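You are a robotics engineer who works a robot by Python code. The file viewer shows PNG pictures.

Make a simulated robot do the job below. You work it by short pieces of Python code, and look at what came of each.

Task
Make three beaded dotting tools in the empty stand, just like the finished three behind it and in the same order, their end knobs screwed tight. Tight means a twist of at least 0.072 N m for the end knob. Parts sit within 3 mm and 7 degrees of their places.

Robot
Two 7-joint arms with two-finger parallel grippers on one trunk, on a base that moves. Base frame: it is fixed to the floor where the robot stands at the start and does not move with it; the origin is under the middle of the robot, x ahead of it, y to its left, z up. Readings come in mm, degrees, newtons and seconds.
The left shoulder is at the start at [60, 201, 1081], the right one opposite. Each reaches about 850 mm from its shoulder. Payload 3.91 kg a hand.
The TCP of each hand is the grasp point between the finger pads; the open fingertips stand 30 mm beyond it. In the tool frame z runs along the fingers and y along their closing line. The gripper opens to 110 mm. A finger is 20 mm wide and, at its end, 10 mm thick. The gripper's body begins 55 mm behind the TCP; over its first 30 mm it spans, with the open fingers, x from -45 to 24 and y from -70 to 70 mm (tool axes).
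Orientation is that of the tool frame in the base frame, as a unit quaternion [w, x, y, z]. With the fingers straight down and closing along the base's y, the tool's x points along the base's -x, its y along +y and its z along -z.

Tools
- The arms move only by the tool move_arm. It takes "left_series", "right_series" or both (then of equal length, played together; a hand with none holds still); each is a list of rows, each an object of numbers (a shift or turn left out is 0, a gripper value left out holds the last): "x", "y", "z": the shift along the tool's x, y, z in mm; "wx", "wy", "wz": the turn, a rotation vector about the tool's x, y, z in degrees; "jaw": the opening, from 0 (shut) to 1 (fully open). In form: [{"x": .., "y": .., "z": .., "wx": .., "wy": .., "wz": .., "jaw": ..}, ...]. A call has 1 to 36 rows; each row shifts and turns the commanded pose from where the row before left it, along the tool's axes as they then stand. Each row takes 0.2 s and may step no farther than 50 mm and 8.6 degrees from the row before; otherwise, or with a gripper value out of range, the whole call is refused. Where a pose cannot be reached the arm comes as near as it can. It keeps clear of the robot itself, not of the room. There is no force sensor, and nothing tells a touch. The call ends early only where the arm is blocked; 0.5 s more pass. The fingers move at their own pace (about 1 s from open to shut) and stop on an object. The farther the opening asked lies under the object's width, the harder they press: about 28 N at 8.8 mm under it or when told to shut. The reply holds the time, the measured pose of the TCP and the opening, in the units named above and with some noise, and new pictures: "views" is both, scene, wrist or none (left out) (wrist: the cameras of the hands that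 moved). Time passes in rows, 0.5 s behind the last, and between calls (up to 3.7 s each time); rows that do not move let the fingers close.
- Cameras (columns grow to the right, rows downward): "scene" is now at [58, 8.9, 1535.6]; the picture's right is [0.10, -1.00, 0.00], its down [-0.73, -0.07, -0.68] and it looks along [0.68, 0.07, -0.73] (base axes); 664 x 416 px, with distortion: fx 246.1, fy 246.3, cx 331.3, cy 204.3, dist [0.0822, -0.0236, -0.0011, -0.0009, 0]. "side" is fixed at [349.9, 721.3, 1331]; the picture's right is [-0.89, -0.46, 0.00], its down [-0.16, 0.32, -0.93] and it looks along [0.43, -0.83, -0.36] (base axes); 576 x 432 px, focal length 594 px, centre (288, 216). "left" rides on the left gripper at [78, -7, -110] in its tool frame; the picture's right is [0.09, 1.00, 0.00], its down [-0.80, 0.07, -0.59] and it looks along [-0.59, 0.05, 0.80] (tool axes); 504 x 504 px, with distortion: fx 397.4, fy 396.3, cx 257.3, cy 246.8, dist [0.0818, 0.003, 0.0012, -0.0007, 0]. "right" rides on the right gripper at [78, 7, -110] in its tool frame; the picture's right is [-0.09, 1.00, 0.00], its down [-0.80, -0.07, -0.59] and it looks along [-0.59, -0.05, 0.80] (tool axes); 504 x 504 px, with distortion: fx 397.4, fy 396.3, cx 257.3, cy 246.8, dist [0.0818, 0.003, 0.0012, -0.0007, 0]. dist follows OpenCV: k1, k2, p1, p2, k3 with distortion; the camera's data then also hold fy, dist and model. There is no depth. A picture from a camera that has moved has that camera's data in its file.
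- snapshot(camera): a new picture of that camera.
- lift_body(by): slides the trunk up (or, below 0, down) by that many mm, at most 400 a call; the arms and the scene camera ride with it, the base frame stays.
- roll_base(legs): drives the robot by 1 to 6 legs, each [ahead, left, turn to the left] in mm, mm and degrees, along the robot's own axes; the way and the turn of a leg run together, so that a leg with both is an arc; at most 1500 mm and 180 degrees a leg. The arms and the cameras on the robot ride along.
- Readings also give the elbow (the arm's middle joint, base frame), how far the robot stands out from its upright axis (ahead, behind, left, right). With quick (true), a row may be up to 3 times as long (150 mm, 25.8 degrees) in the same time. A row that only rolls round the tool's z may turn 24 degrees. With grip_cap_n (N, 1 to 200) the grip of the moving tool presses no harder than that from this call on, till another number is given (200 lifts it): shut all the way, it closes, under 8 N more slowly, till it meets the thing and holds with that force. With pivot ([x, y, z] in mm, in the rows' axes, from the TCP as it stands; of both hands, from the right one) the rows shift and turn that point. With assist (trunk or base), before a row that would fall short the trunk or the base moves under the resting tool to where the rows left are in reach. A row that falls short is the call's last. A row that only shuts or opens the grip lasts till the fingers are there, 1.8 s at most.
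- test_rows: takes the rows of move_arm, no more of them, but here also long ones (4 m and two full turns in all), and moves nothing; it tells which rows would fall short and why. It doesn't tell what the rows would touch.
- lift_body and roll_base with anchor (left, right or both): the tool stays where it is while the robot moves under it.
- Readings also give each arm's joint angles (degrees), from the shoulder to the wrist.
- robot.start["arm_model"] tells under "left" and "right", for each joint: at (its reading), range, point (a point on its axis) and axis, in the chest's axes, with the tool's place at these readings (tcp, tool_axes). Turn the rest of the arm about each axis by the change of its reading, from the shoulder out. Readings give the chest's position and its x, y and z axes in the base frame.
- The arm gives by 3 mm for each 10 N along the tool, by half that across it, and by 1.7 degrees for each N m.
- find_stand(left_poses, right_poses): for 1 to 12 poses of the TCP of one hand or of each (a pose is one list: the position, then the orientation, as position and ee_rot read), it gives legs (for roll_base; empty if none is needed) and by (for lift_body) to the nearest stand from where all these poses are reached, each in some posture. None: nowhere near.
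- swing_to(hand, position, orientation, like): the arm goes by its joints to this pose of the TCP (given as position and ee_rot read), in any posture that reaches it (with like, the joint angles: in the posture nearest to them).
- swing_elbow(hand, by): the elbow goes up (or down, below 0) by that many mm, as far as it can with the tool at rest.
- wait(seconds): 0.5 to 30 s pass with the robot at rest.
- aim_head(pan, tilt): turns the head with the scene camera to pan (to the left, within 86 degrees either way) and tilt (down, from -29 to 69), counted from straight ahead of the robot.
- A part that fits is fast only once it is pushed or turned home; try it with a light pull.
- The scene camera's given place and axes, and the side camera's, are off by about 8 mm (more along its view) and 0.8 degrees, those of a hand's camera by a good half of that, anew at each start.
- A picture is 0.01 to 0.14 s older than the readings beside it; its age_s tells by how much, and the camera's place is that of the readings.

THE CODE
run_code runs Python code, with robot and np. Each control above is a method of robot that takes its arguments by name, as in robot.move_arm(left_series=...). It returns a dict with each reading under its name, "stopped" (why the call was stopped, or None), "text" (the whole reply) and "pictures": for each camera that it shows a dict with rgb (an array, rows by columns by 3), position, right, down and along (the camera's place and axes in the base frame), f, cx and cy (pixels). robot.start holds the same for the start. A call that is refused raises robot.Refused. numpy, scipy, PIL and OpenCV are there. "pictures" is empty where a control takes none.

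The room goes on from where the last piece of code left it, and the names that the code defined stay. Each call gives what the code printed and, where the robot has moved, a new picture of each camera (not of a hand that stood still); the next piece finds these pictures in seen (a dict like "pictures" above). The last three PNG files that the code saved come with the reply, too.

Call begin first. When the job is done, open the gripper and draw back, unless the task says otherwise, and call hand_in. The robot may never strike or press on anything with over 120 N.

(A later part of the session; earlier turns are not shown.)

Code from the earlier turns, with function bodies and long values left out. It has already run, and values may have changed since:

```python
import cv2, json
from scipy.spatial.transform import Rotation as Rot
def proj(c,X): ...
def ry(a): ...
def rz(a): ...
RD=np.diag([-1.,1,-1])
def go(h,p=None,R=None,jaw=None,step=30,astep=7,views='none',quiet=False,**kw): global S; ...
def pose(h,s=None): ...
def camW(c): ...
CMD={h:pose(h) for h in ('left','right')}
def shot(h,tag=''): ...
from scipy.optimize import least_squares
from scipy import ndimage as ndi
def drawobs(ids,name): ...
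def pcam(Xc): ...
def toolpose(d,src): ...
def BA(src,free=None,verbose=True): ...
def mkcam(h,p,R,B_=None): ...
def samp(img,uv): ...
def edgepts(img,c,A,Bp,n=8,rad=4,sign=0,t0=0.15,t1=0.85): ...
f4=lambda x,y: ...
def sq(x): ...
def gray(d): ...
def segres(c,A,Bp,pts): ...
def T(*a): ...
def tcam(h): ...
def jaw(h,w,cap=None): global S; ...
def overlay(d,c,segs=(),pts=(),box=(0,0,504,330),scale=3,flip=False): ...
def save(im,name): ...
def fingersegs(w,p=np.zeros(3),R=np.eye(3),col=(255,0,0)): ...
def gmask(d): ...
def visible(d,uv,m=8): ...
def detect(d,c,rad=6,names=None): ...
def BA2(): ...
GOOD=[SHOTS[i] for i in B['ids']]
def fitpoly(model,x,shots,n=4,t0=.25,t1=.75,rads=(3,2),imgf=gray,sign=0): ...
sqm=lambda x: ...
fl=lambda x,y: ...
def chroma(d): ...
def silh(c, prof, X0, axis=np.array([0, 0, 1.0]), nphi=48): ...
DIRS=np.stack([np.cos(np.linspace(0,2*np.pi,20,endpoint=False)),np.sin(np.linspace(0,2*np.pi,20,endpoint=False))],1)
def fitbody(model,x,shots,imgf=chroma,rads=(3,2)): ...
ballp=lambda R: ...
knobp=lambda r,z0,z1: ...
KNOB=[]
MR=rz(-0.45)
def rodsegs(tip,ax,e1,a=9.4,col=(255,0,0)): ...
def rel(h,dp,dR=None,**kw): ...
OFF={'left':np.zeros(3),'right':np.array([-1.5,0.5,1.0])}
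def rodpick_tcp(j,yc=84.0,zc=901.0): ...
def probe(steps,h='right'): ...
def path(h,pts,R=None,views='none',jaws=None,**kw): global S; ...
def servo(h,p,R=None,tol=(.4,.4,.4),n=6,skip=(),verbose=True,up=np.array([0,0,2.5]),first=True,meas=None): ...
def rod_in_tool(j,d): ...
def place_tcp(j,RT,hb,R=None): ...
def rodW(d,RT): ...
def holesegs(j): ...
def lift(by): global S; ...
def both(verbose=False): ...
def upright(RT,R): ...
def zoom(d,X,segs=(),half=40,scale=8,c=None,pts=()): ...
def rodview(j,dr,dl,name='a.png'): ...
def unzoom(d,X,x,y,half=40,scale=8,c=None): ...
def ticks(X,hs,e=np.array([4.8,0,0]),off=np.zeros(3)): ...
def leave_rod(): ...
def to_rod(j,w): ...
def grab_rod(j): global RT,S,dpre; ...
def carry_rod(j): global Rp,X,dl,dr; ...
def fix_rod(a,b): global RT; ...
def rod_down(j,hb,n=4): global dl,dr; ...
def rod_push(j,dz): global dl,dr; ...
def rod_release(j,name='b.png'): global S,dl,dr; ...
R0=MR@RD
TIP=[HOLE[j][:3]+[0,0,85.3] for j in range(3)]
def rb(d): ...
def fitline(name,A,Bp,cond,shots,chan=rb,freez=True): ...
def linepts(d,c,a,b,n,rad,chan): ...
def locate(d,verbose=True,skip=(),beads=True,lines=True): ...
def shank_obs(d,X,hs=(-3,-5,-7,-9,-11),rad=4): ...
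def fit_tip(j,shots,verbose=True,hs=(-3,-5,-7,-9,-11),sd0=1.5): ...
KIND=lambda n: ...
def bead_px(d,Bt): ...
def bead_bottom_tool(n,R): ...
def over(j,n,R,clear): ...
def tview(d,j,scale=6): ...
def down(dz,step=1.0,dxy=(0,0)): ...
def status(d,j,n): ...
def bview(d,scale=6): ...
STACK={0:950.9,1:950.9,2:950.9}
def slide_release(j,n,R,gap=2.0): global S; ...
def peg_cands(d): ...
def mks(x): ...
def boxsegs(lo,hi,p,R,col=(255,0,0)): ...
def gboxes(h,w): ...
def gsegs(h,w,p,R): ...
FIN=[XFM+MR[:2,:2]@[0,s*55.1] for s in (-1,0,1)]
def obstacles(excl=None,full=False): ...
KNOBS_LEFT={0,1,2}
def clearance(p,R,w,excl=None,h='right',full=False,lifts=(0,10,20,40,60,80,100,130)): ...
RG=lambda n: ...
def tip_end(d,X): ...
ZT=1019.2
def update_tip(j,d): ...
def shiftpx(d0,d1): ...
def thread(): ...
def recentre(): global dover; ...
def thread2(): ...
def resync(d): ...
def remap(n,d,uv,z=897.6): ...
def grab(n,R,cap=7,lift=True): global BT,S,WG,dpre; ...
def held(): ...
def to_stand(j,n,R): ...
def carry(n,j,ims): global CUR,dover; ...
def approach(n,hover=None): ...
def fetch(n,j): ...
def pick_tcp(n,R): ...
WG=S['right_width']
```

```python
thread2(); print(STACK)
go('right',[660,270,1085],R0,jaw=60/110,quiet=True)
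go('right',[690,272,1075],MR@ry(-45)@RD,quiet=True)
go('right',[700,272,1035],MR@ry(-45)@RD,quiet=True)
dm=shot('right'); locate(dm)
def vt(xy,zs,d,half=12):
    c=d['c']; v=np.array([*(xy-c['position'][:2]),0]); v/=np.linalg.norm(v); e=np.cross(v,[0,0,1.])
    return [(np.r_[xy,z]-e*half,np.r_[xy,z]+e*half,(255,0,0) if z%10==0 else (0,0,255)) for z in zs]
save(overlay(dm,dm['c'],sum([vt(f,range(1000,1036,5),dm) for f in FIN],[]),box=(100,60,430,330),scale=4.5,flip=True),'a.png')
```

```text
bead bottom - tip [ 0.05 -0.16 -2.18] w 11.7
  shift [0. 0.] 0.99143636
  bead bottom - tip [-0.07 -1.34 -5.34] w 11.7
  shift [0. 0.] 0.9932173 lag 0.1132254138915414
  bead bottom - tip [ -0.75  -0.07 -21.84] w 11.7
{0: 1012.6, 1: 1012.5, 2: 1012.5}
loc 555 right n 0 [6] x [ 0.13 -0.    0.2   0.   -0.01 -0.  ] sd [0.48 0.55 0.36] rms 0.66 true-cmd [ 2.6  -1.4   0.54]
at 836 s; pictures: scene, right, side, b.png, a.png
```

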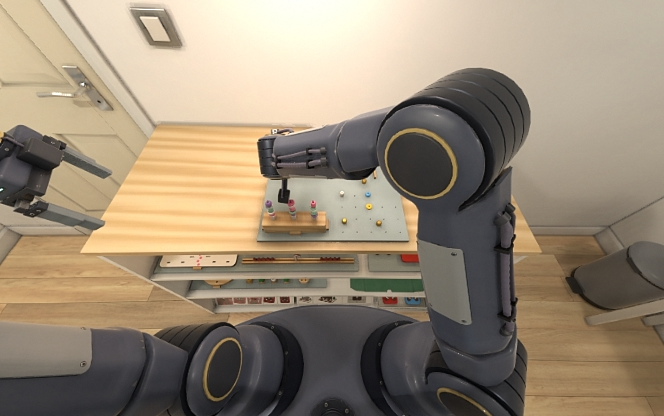

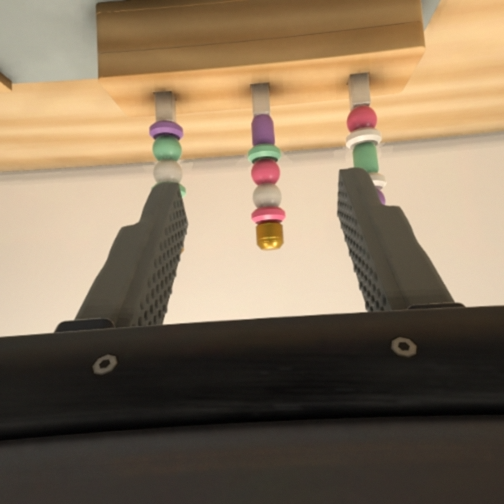

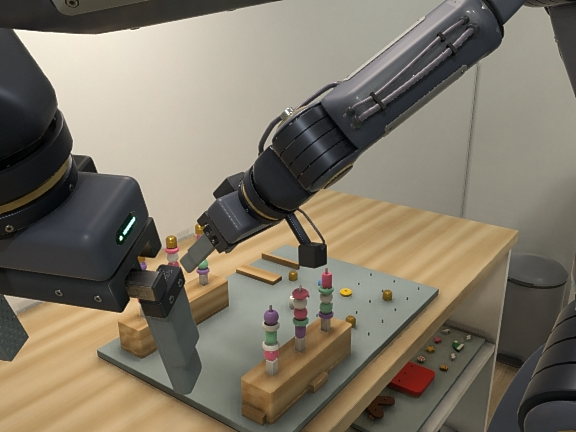

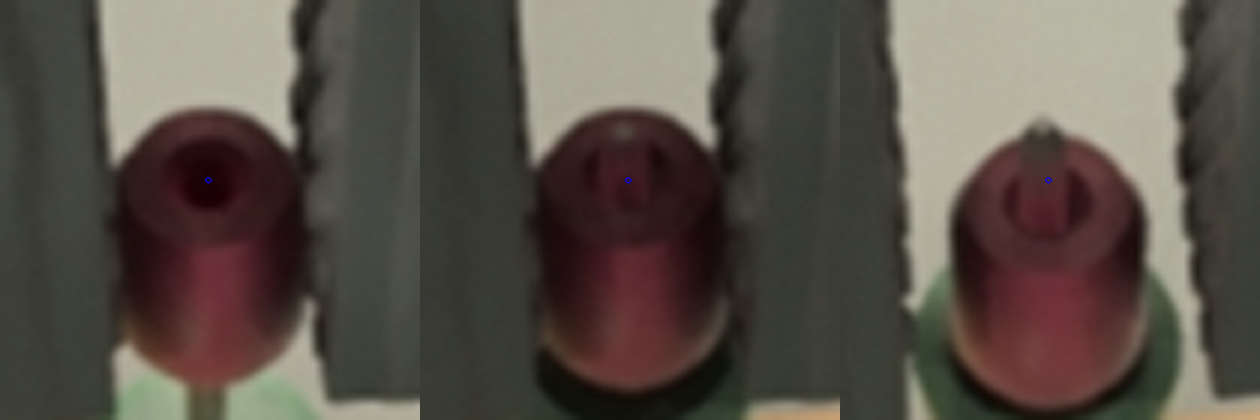

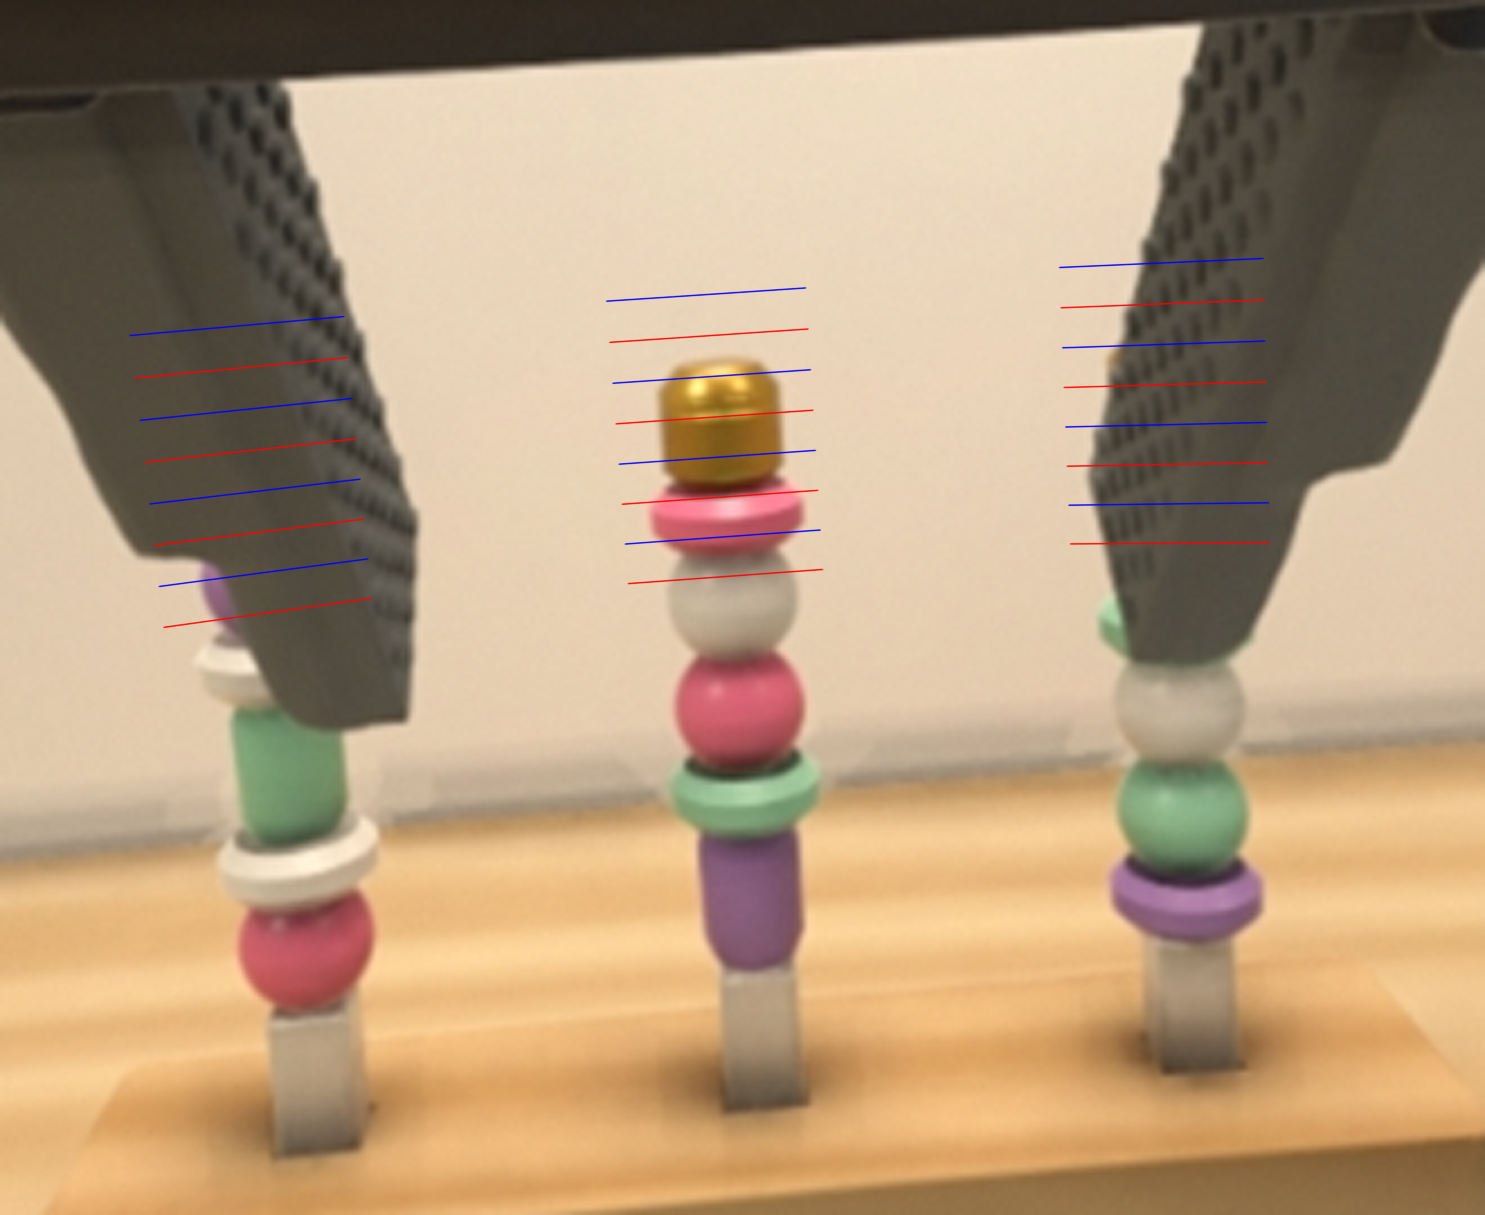

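```python
go('right',[700,272,1100],quiet=True)
go('right',[660,200,1090],R0,jaw=18/110,quiet=True)
KP=[(5.9,0),(6.5,0.7),(6.5,9.3),(6.3,10.5),(5.6,12.6),(4.5,14.2),(3.9,14.6)]
def goldch(d):
    a=d['rgb'].astype(np.float32); return 200*(a[...,0]-a[...,2])/(a.sum(2)+20)
def knob_fit(shots,X0,free=(0,1),axis=np.array([0,0,1.]),cams=None,rads=(4,2),mask=True,dirs=None,grow=True):
    X=np.array(X0,float); g=0.
    for rad in rads:
        data=[]
        for i,d in enumerate(shots):
            c=cams[i] if cams else d['c']; uv=silh(c,KP,X,axis); sup=uv[(uv@DIRS.T).argmax(0)]
            im=goldch(d); s=np.arange(-rad,rad+.01,.25); ms=[]
            for k,(u,nv) in enumerate(zip(sup,DIRS)):
                if dirs is not None and not dirs(nv): continue
                if mask and not visible(d,u,4): continue
                gr=-ndi.gaussian_filter1d(samp(im,u+np.outer(s,nv)),2,order=1); j=gr.argmax()
                if 0<j<len(s)-1 and gr[j]>1: ms.append((k,u@nv+s[j]+.25*(gr[j-1]-gr[j+1])/(2*(gr[j-1]-2*gr[j]+gr[j+1]))))
            if ms: data.append((c,np.array([m[0] for m in ms]),np.array([m[1] for m in ms])))
        def f(x):
            Y=X.copy(); Y[list(free)]+=x[:-1]
            return np.r_[np.concatenate([(silh(c,KP,Y,axis)@DIRS.T).max(0)[k]+x[-1]-m for c,k,m in data]),x[-1]*.3]
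        s=least_squares(f,np.zeros(len(free)+1),loss='cauchy',f_scale=.4); X[list(free)]+=s.x[:-1]
    return X,s.x[-1],np.median(np.abs(s.fun)),len(s.fun)-1
def knobsegs(c,X,axis=np.array([0,0,1.]),d=None):
    uv=silh(c,KP,X,axis); h=cv2.convexHull(uv.astype(np.float32))[:,0]; return h
def kzoom(d,c,X,axis=np.array([0,0,1.]),half=35,scale=6):
    u0=np.round(proj(c,X+7*axis)[0]); im=overlay(d,c,box=(u0[0]-half,u0[1]-half,u0[0]+half,u0[1]+half),scale=scale)
    for q in knobsegs(c,X,axis)[::2]: cv2.circle(im,tuple(int(round(v)) for v in (q-(u0-half)+.5)*scale-.5),1,(255,0,0),-1)
    return im[::-1,::-1].copy()
KPOS=[np.r_[k[:2],892.0] for k in KNOB]
def knob_hover(k,R):
    p=np.r_[KPOS[k][:2],894.5+30]; print('clearance',clearance(p,R,18,'knob%d'%k,full=True))
    q=CMD['right'][0]; go('right',[q[0],q[1],max(q[2],1080)],quiet=True)
    go('right',[p[0],p[1],1080],R,jaw=18/110,quiet=True)
    d=shot('right'); locate(d,verbose=False); resync(d)
    go('right',p+[8,0,45],quiet=True); da=shot('right'); locate(da,verbose=False)
    go('right',p+[8,0,22],quiet=True); db=shot('right'); locate(db,verbose=False)
    for x in (da,db): print(knob_fit([x],KPOS[k]))
    KPOS[k]=knob_fit([da,db],KPOS[k])[0]; OFF['right']=CMD['right'][0]-db['true'][0]
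    return [kzoom(x,x['c'],KPOS[k]) for x in (da,db)]
ims=knob_hover(0,R0); save(np.hstack(ims),'a.png')
```

```text
clearance [(4.3, 'rest', 6), (16.7, 'rest2', 4), (34.7, 'blue_ball', 4)]
(array([731.21,  67.53, 892.  ]), np.float64(0.7687957832538753), np.float64(0.1793946044224981), 20)
(array([731.83,  67.15, 892.  ]), np.float64(0.6970399248663468), np.float64(0.16414348247596422), 20)
at 843 s; pictures: scene, right, side, a.png
```

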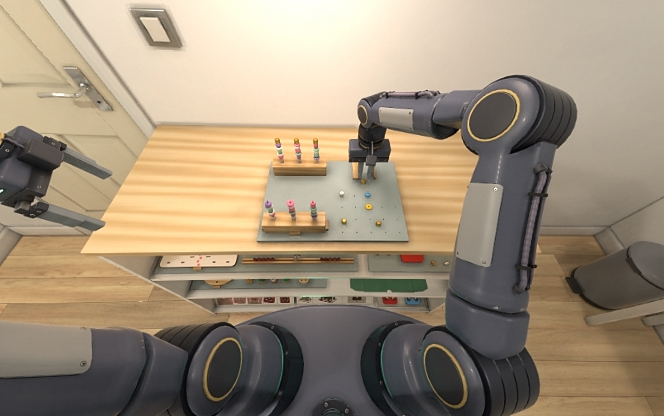

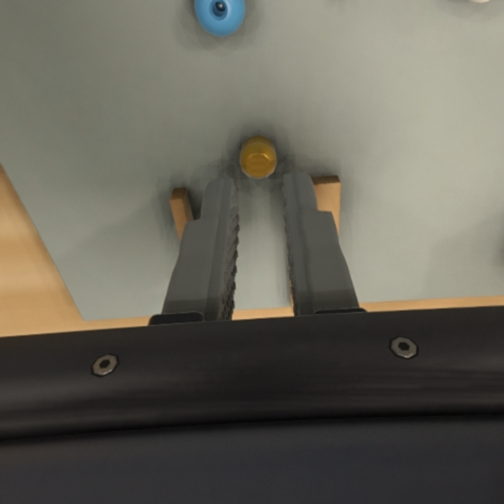

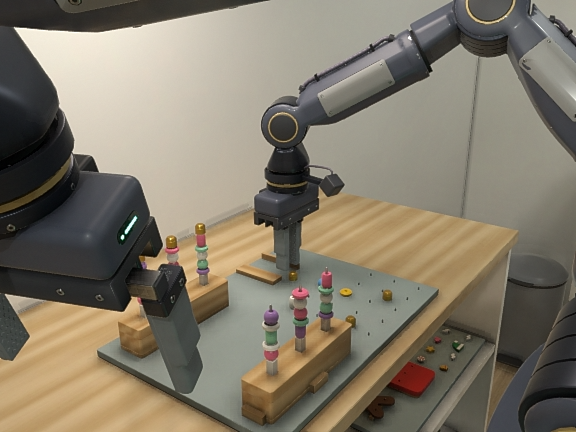

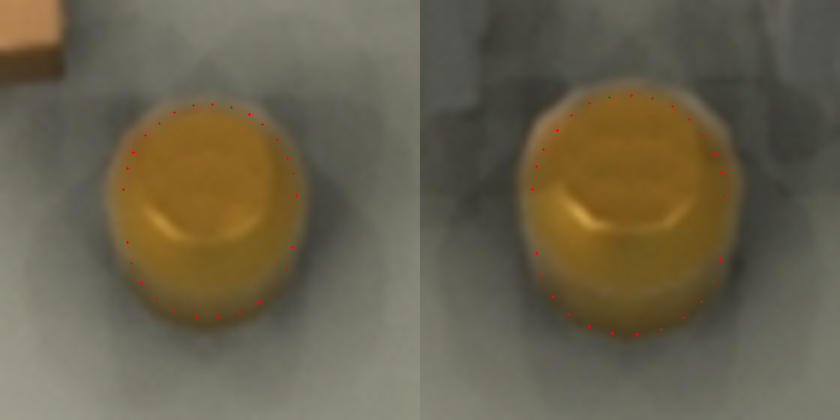

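```python
KP=[(6.8,0),(7.4,0.7),(7.4,9.3),(7.2,10.6),(6.4,12.7),(5.2,14.2),(4.5,14.7)]
print(knob_fit([x for x in GOOD if x['h']=='right'],KPOS[0]))
for k in range(3):
    o=knob_fit([x for x in GOOD],KPOS[k]); print(k,o); KPOS[k]=o[0]
def knob_in_tool(d,z):
    return knob_fit([d],np.array([0,0,z]),free=(0,1),axis=np.array([0,0,-1.]),cams=[tcam('right')],mask=False,dirs=lambda nv:abs(nv[1])>0.5 or d['w']>17.5)
def knob_down(k,R,zt=894.5):
    p=np.r_[KPOS[k][:2],zt+30]; jaw('right',20)
    t=p+OFF['right']; path('right',[t+[0,0,j] for j in (18,12,6,2,0,0)]); offs=[]
    for it in range(14):
        d=shot('right'); pt,Rt=locate(d,verbose=False)
        Kt=knob_in_tool(d,pt[2]-892.0)[0]; e=Rt@np.r_[Kt[:2],0]; e[2]=p[2]-pt[2]
        if np.abs(Kt[:2]).max()<0.3 and abs(e[2])<0.6: break
        offs.append(CMD['right'][0]+e); t=np.mean(offs[-4:],0); path('right',[t+[0,0,1.5]]*2+[t]*2)
    print('knob in tool',Kt,'world err',p-pt,'sd',d['sd'][:3],'tries',it)
    return d,Kt
d,Kt=knob_down(0,R0)
print(jaw('right',0,cap=5)); S=robot.wait(seconds=0.7); d0=shot('right'); print(S['right_width'],knob_in_tool(d0,Kt[2]))
UP=np.array([0,0,-1.])
save(np.hstack([kzoom(x,tcam('right'),Kt,UP) for x in (d,d0)]),'a.png')
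```

```text
(array([731.94,  67.12, 892.  ]), np.float64(-0.7542116258023946), np.float64(0.13522821046240807), 487)
0 (array([731.9 ,  67.07, 892.  ]), np.float64(-0.7675058472386641), np.float64(0.13545093456087898), 659)
1 (array([577.51,  37.75, 892.  ]), np.float64(-0.8498520271689896), np.float64(0.1471281014289616), 280)
2 (array([584.86, 135.61, 892.  ]), np.float64(-0.8492895078252815), np.float64(0.20275073285625922), 450)
knob in tool [-0.26  0.2  32.61] world err [ 0.21  0.15 -0.11] sd [0.07 0.09 0.23] tries 4
14.3
14.3 (array([-0.81,  0.02, 32.61]), np.float64(-0.9790554426566116), np.float64(0.11956549054099241), 14)
at 852 s; pictures: scene, right, side, a.png
```

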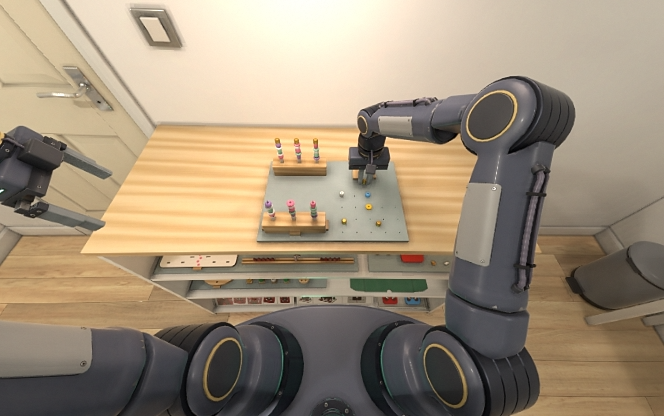

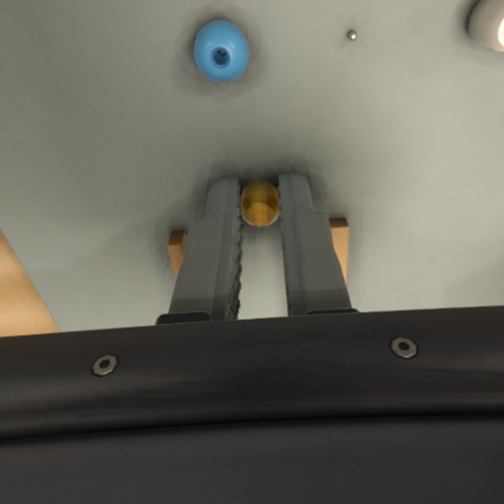

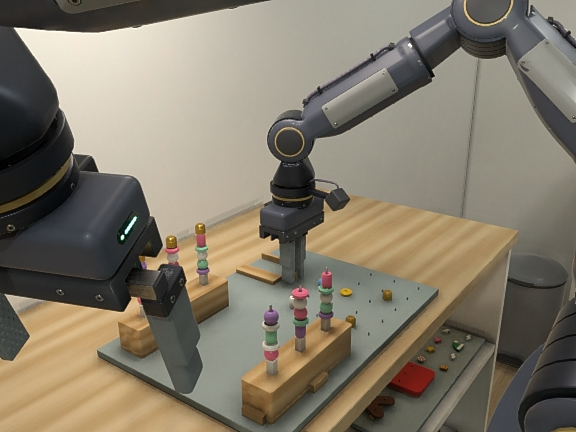

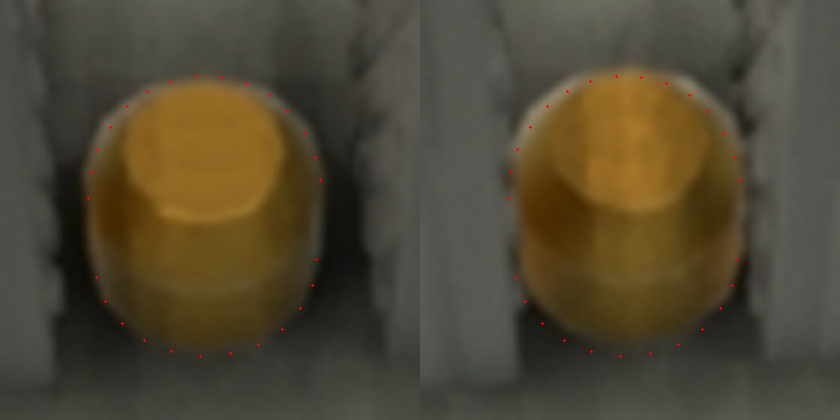

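```python
BT=np.array([-0.8,0,22.]); locate(d0,verbose=False)
z0=d0['true'][0][2]; q=CMD['right'][0].copy(); print('off',q[2]-z0)
for k in range(1,10):
    path('right',[q-[0,0,k]]*2); dk=shot('right'); locate(dk,verbose=False)
    sh,cc=shiftpx(d0,dk); print(k,'true dz %.2f'%(dk['true'][0][2]-z0),'sd %.2f'%dk['sd'][2],'knob px',sh,'%.2f'%cc)
    if sh[1]>1.9: break
path('right',[q-[0,0,1.5]]*2)
```

```text
off 2.0845783677799545
1 true dz -0.15 sd 0.23 knob px [0. 0.] 1.00
2 true dz -0.20 sd 0.23 knob px [0. 0.] 1.00
3 true dz -0.88 sd 0.22 knob px [0.   0.25] 1.00
4 true dz -2.03 sd 0.23 knob px [0.   1.25] 0.99
5 true dz -2.29 sd 0.23 knob px [0.  1.5] 0.99
6 true dz -2.64 sd 0.23 knob px [0.25 2.5 ] 0.99
at 856 s; pictures: scene, side
```

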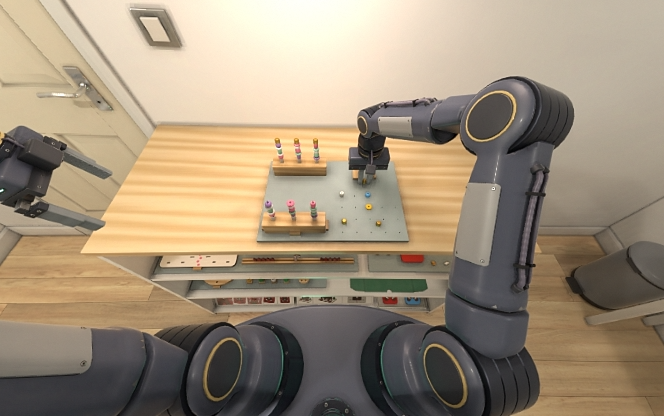

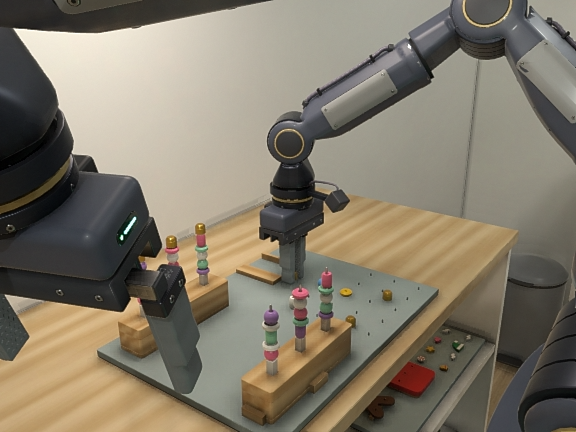

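```python
jaw('right',20); path('right',[q+[0,0,3]]*2)
def knob_grab(k,R):
    global S,KT,WG,BT
    d,Kt=knob_down(k,R)
    jaw('right',0,cap=7); S=robot.wait(seconds=0.7); d0=shot('right'); w0=S['right_width']
    q=CMD['right'][0]; path('right',[q+[0,0,j] for j in (1.5,3,5,8,14,22)]); d1=shot('right'); WG=S['right_width']
    KT=knob_in_tool(d0,Kt[2])[0]; K1=knob_in_tool(d1,Kt[2])[0]; print('width',w0,WG,'KT',KT,K1)
    KT=0.5*(KT+K1); KT[1]=-0.05; BT=KT-[0,0,10]; KNOBS_LEFT.discard(k)
    return [kzoom(x,tcam('right'),KT,UP) for x in (d,d0,d1)]
ims=knob_grab(0,R0)
R_obs3=rz(-60)@ry(-45)@RD
go('left',[500,520,1100],R_obs3)
go('left',[515,435,1020],R_obs3)
def knob_over(j,R,clear): return np.r_[TIP[j][:2],ZT+clear]-R@KT
def knob_to_stand(j,R):
    global dover
    p=CMD['right'][0]
    go('right',[p[0],p[1],1082],None,quiet=True,step=20); held()
    t=knob_over(j,R,14)+[17,0,0]
    go('right',np.r_[t[:2]+[25,0],1082],R,quiet=True,step=25); held()
    path('right',[t+OFF['right']+[0,0,4]]*2)
    d=shot('right'); locate(d,verbose=False); resync(d); dl=shot('left'); locate(dl)
    return d,dl
d,dl=knob_to_stand(2,R0)
save(np.vstack([np.hstack(ims),np.hstack([tview(d,2),tview(dl,2),zoom(dl,np.r_[TIP[2][:2],1012],vt(TIP[2][:2],range(1005,1026,5),dl),half=21,scale=10)])]),'a.png')
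```

```text
knob in tool [-0.02 -0.   32.23] world err [-0.55  1.    0.27] sd [0.07 0.09 0.22] tries 8
width 14.0 14.0 KT [ 0.42 -0.05 32.23] [ 0.31 -0.2  32.23]
left p [ 501.46  519.14 1101.1 ] err [ 1.46 -0.86  1.1 ] rot [ 0.12 -0.39  0.17] w 110.0 q [-3.3, -7.5, -45.6, 111.4, 25.0, 72.6, -113.6] stopped: None
left p [ 515.54  432.17 1017.5 ] err [ 0.54 -2.83 -2.5 ] rot [ 0.26 -0.21  0.03] w 110.0 q [-6.6, 0.7, -42.9, 128.4, 38.2, 51.8, -124.8] stopped: None
loc 583 left n 0 [11, 2, 14, 12] x [-0.06 -0.01  0.33 -0.01 -0.05  0.04] sd [0.34 0.51 0.28] rms 1.01 true-cmd [ 0.94 -1.07 -0.61]
at 879 s; pictures: scene, right, left, side, a.png
```

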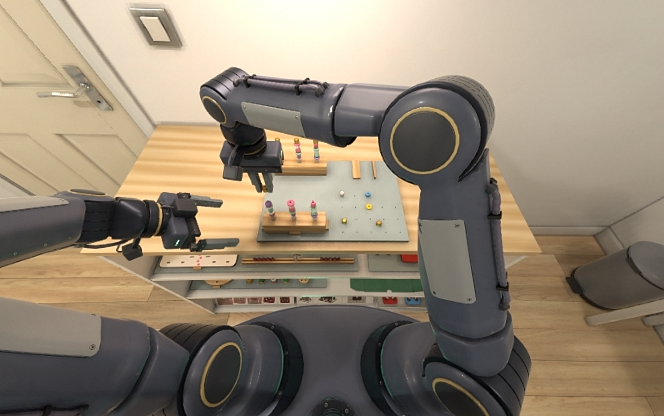

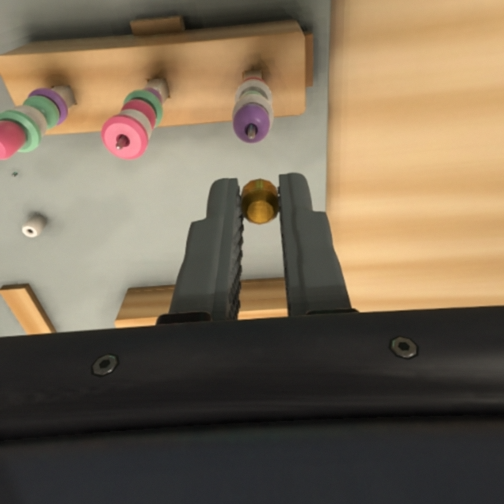

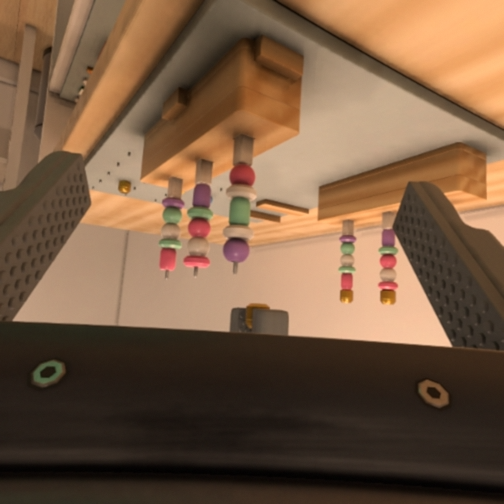

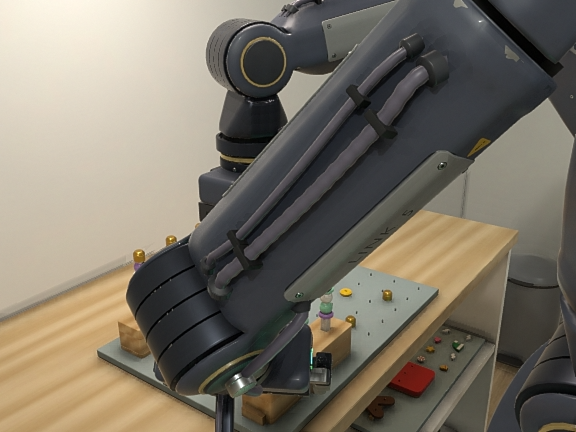

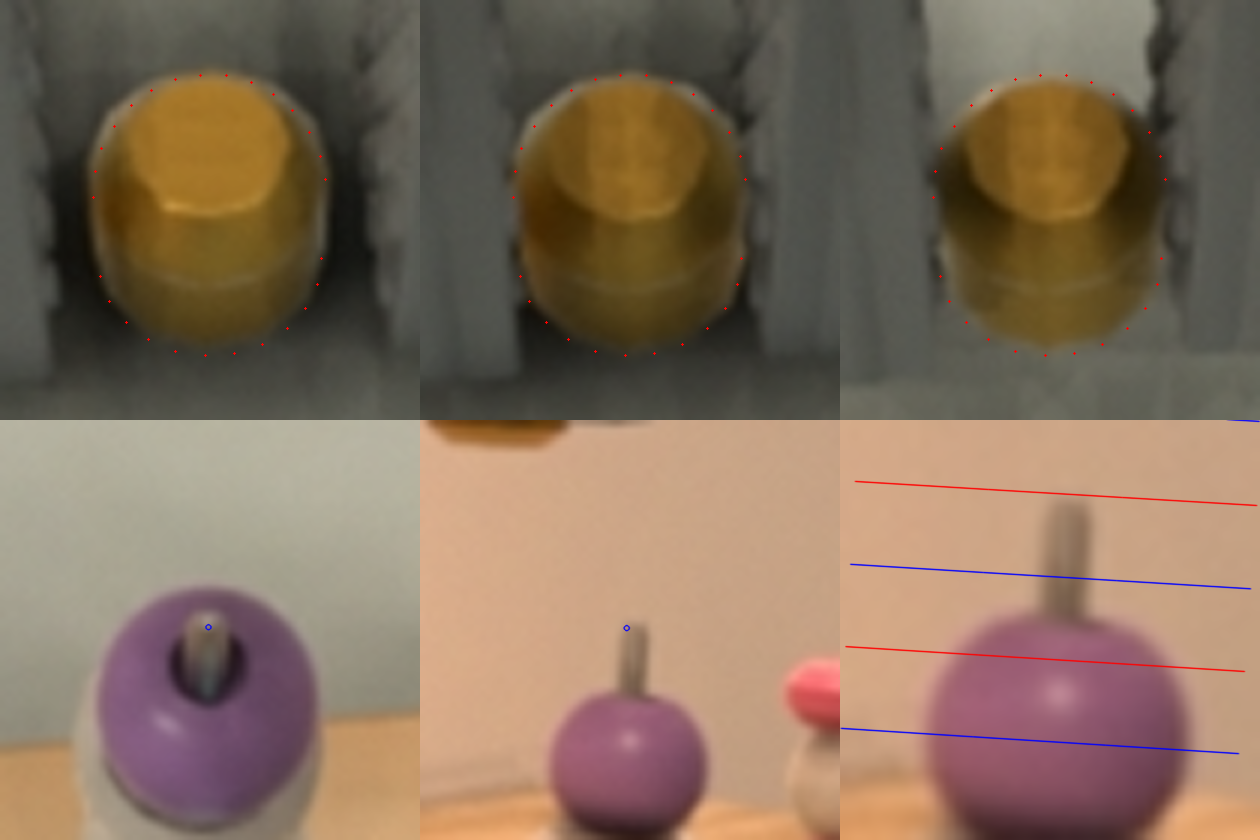

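```python
CL=dl['c']
def lview(dl,j,half=24,scale=9,lines=True):
    return zoom(dl,np.r_[TIP[j][:2],1018],[(a,b,c_) for a,b,c_ in vt(TIP[j][:2],(1010,1015,1020,1025,1030),dict(c=CL),half=14)] if lines else [],half=half,scale=scale,c=CL)
def knob_centre(j,R,clear=2.5):
    global dover
    t=knob_over(j,R,clear); path('right',[t+OFF['right']+[0,0,k] for k in (10,6,3,1,1)])
    for k in range(3):
        dover=servo('right',t,tol=(.3,.3,.8),first=False,up=np.array([0,0,1.5]),n=10,verbose=False)
        e=t-dover['true'][0]
        if np.abs(e[:2]).max()<0.35: break
    print('over err',e); held()
    return shot('left')
dl=knob_centre(2,R0)
save(np.hstack([lview(dl,2,lines=False),lview(dl,2),kzoom(dover,tcam('right'),KT,UP,half=36)]),'a.png')
```

```text
over err [0.21 0.   0.18]
at 888 s; pictures: scene, right, side, a.png
```

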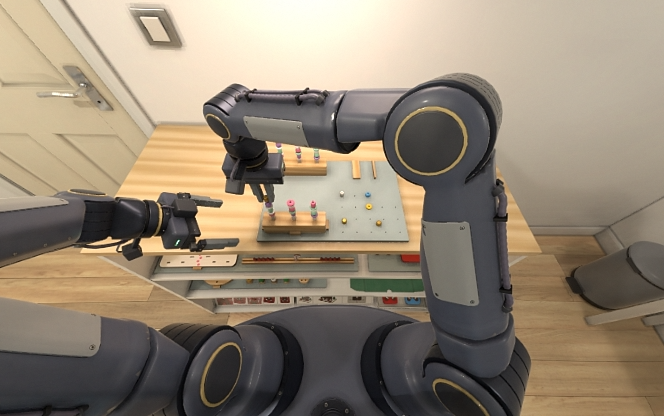

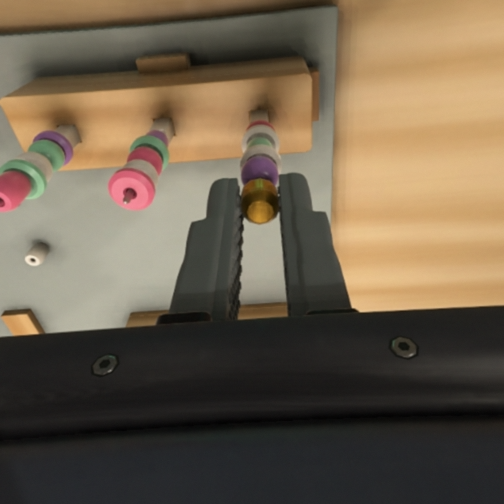

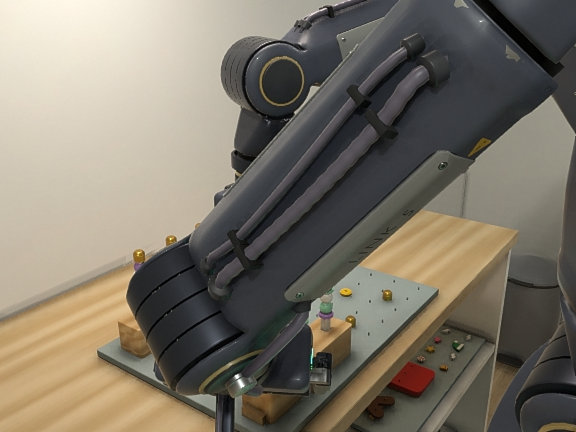

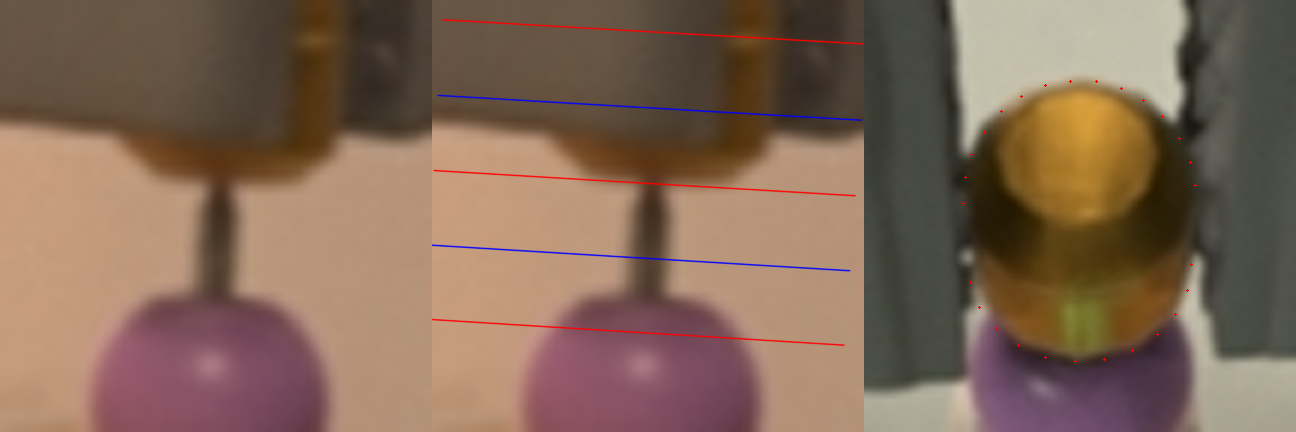

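```python
dl=shot('left'); d=shot('right'); locate(d)
print(d['true'][0]+d['true'][1]@KT, d['q'])
save(np.hstack([lview(dl,2),lview(dl,2,lines=False)]),'a.png')
save(np.hstack([dl['rgb'],d['rgb']]),'b.png')
```

```text
loc 596 right n 1 [7, 2, 9] x [-0.1   0.82  0.77  0.06  0.04  0.04] sd [0.18 0.19 0.2 ] rms 0.59 true-cmd [-0.92 -0.3   1.4 ]
[ 574.22  329.11 1021.48] [-44.1, 50.2, 10.2, 74.0, -20.9, 73.8, 61.1]
at 888 s; pictures: a.png, b.png
```

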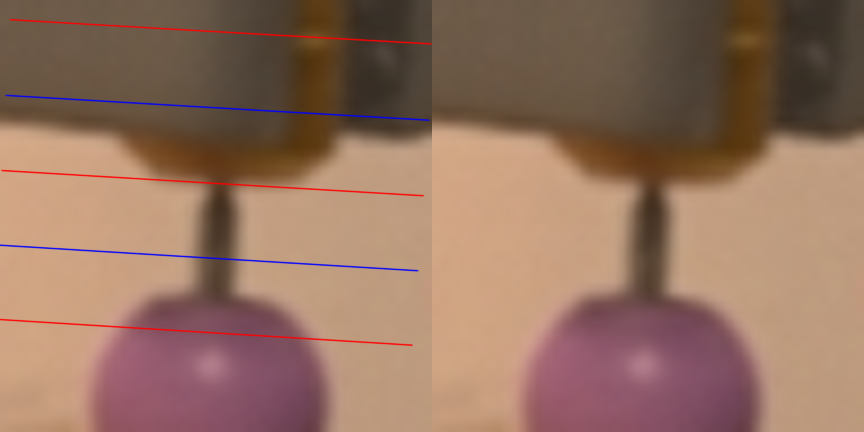

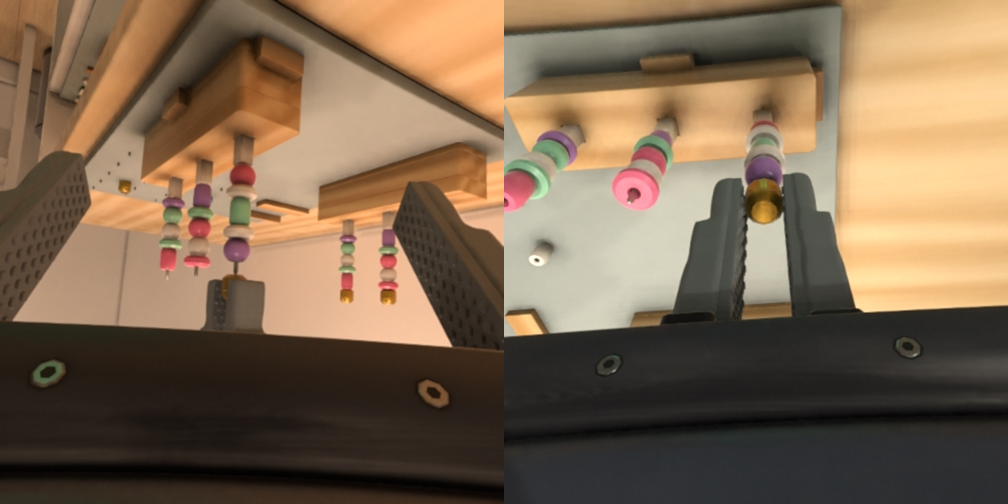

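```python
ims=[]
def kb(d): return d['true'][0]+d['true'][1]@KT
for dz,dxy in ((1.5,(0.45,0)),(1.5,(0,0)),(1.2,(0,0))):
    d=down(dz,dxy=dxy); dl=shot('left'); print(kb(d), 'true-cmd',d['true'][0]-d['cmd'][0], d['w'], np.degrees(Rot.from_matrix(d['true'][1]@CMD['right'][1].T).as_rotvec()))
    ims.append(lview(dl,2))
save(np.hstack(ims),'a.png')
```

```text
[ 574.24  328.87 1020.67] true-cmd [-1.34 -0.59  2.09] 14.0 [-0.    0.19  0.17]
[ 574.34  329.04 1018.95] true-cmd [-1.24 -0.43  1.87] 14.0 [-0.    0.21  0.15]
[ 574.15  328.22 1016.79] true-cmd [-1.42 -1.21  0.91] 14.0 [-0.07  0.22  0.16]
at 891 s; pictures: scene, right, side, a.png
```

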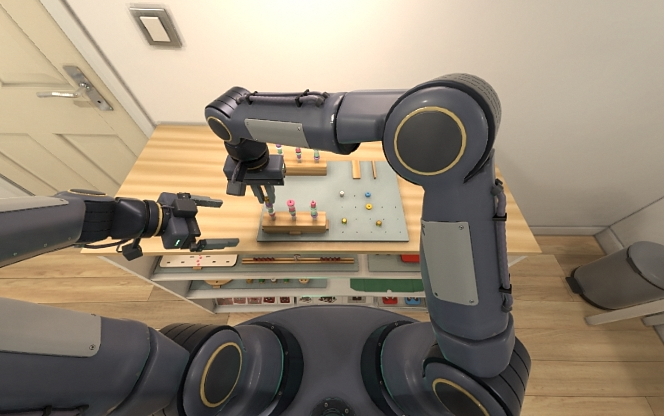

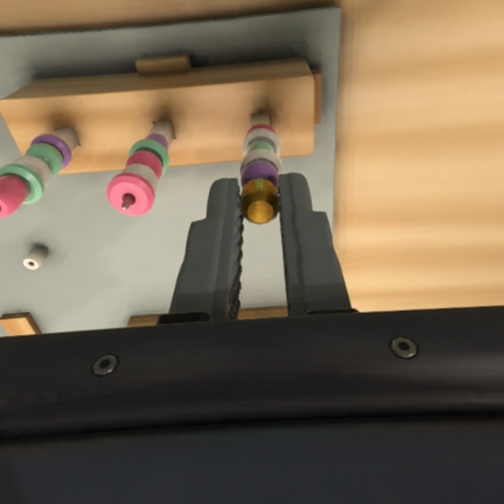

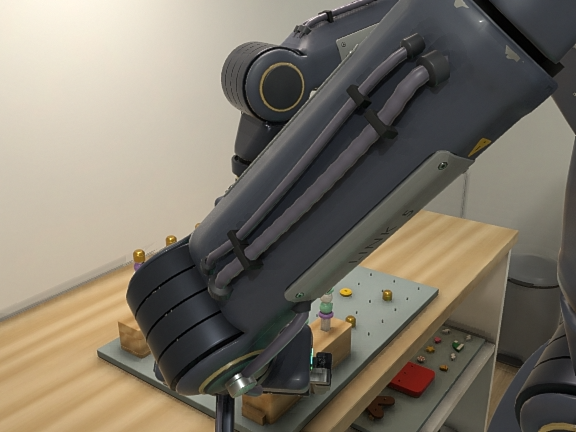

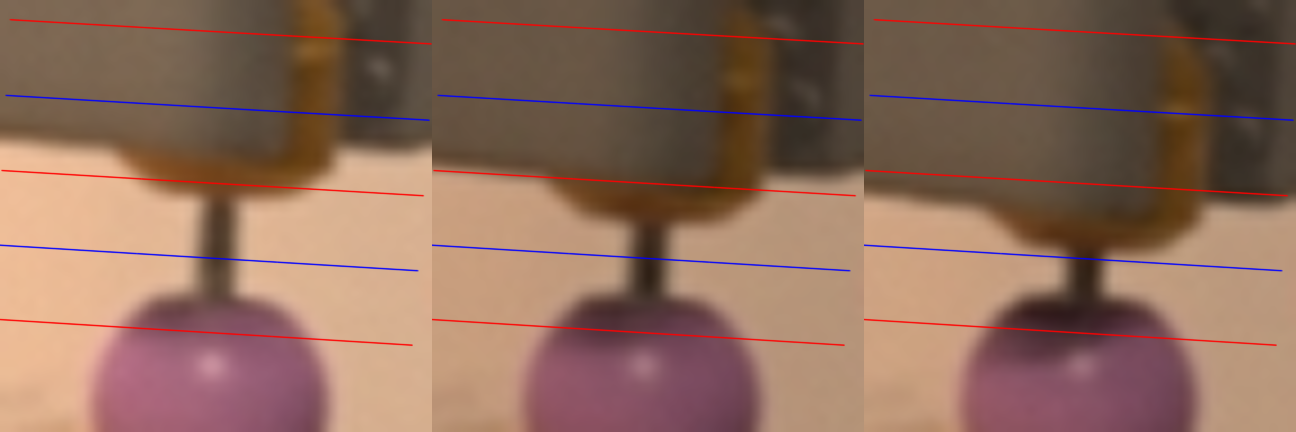

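```python
ims=[]
for dz,dxy in ((1.0,(0.2,0.6)),(1.0,(0,0)),(1.0,(0,0))):
    d=down(dz,dxy=dxy); dl=shot('left'); print(kb(d), 'true-cmd',d['true'][0]-d['cmd'][0], d['w'], np.degrees(Rot.from_matrix(d['true'][1]@CMD['right'][1].T).as_rotvec()))
    ims.append(lview(dl,2))
save(np.hstack(ims),'a.png')
```

```text
[ 575.64  329.31 1015.96] true-cmd [-0.13 -0.69  1.08] 14.0 [-0.12  0.22  0.12]
[ 575.51  329.19 1015.1 ] true-cmd [-0.3  -0.83  1.22] 14.0 [-0.07  0.15  0.15]
[ 575.64  329.49 1014.  ] true-cmd [-0.17 -0.55  1.12] 14.0 [-0.05  0.14  0.12]
at 892 s; pictures: scene, side, a.png
```

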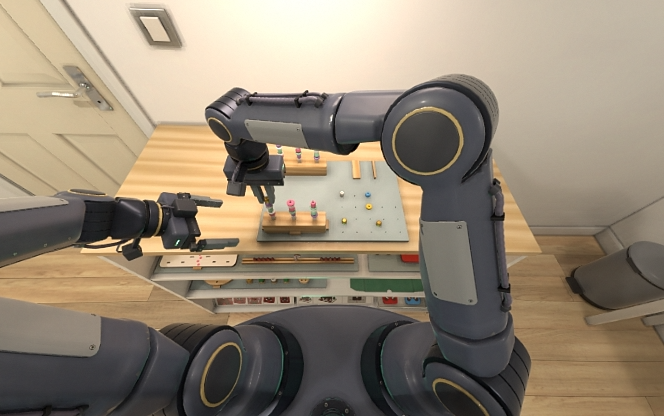

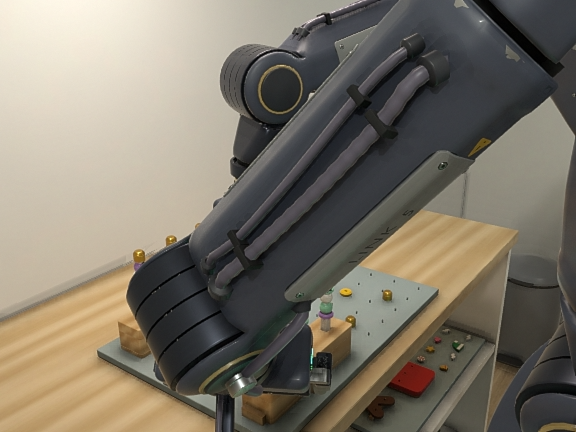

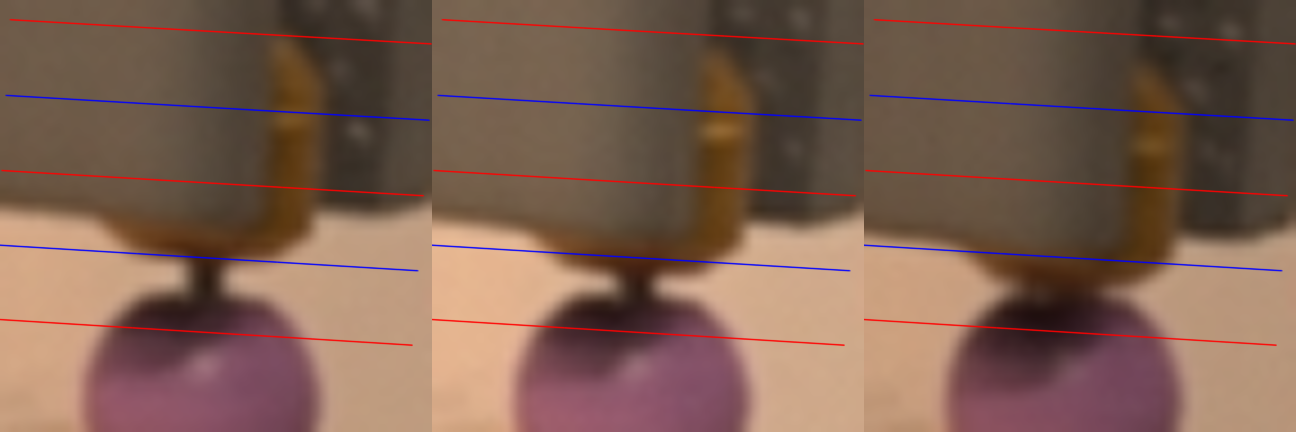

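```python
ims=[]
for dz,dxy in ((0.8,(-0.6,-0.1)),(0.8,(0,0)),(0.8,(0,0))):
    d=down(dz,dxy=dxy); dl=shot('left'); print(kb(d), 'true-cmd',d['true'][0]-d['cmd'][0], d['w'], np.degrees(Rot.from_matrix(d['true'][1]@CMD['right'][1].T).as_rotvec()))
    ims.append(lview(dl,2))
save(np.hstack(ims),'a.png')
```

```text
[ 574.47  329.37 1014.14] true-cmd [-0.76 -0.6   2.06] 14.0 [0.02 0.12 0.15]
[ 574.48  329.47 1014.12] true-cmd [-0.75 -0.51  2.84] 14.0 [0.01 0.11 0.15]
[ 574.55  329.76 1014.05] true-cmd [-0.69 -0.23  3.57] 14.0 [0.04 0.09 0.14]
at 894 s; pictures: scene, side, a.png
```

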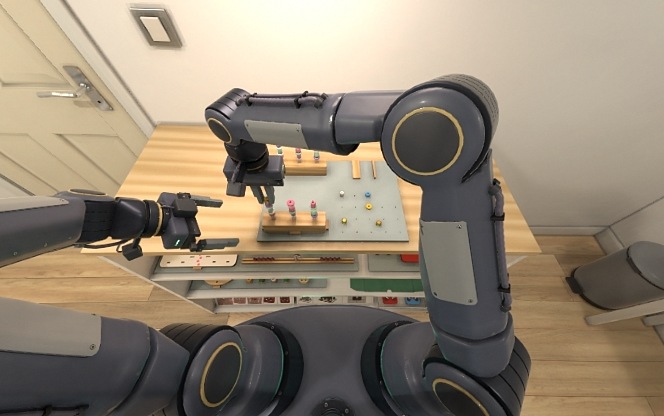

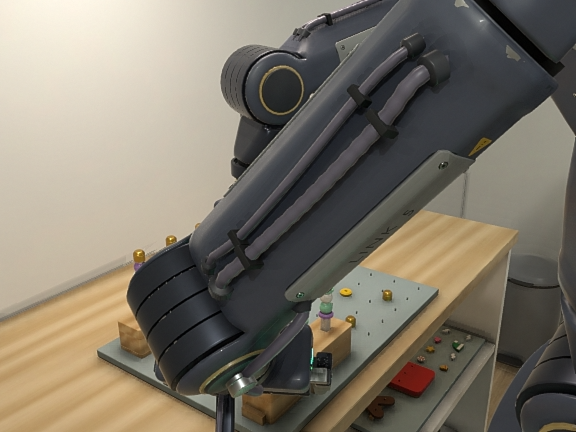

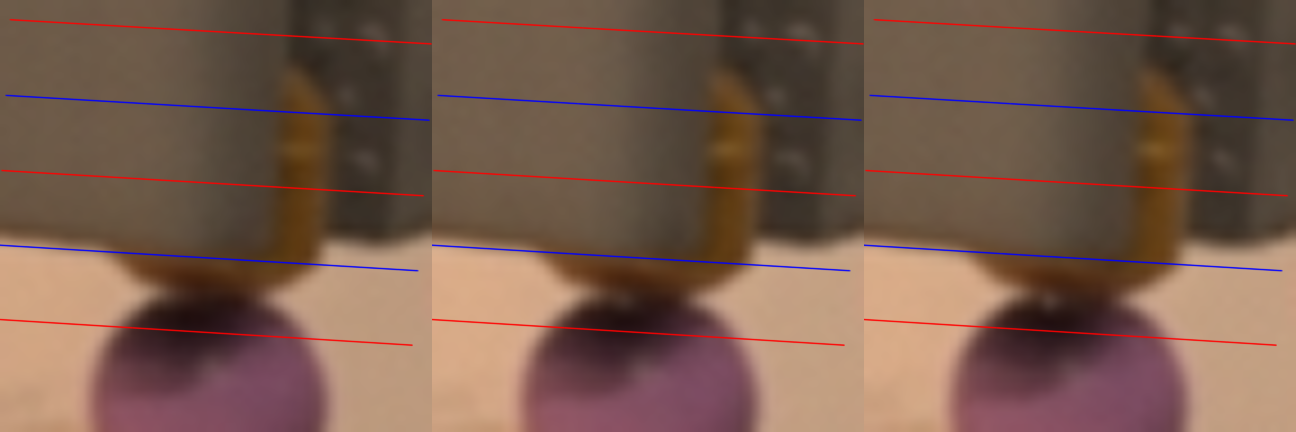

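```python
def spin(deg,step=12,h='right'):
    """+ = clockwise from above"""
    global S
    n=int(np.ceil(abs(deg)/step)); rows=[{'wz':float(deg/n)} for _ in range(n)]
    S=robot.move_arm(**{h+'_series':rows})
    p,R=CMD[h]; CMD[h]=(p,R@rz(deg))
    if S['stopped']: print('STOPPED',S['text']); raise RuntimeError('stopped')
def yawerr():
    p,R=pose('right'); return np.degrees(Rot.from_matrix(CMD['right'][1].T@R).as_rotvec())
def status(tag=''):
    d=shot('right'); locate(d,verbose=False); dl=shot('left')
    print(tag,'kb',kb(d),'true-cmd',d['true'][0]-d['cmd'][0],'sd',d['sd'][:3],'w',d['w'],'rot',yawerr(),'j7',d['q'][6]); return d,dl
print(rz(90), CL['position'])
ims=[]
for a in (33,33,34):
    spin(a); d,dl=status(); ims.append(lview(dl,2))
save(np.hstack(ims),'a.png')
```

```text
[[ 0. -1.  0.]
 [ 1.  0.  0.]
 [ 0.  0.  1.]] [ 454.97  534.6  1038.88]
 kb [ 574.65  328.93 1013.36] true-cmd [-0.66 -1.3   2.88] sd [0.22 0.38 0.42] w 14.0 rot [0.08 0.21 0.11] j7 91.1
 kb [ 575.2   330.24 1012.33] true-cmd [-0.26 -0.04  1.85] sd [0.16 0.55 0.39] w 14.0 rot [-0.07 -0.09 -0.08] j7 120.0
 kb [ 575.29  329.8  1012.25] true-cmd [-0.54 -0.49  1.77] sd [0.2  0.38 0.31] w 14.0 rot [-0.25 -0.04 -0.17] j7 150.7
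at 897 s; pictures: scene, right, side, a.png
```

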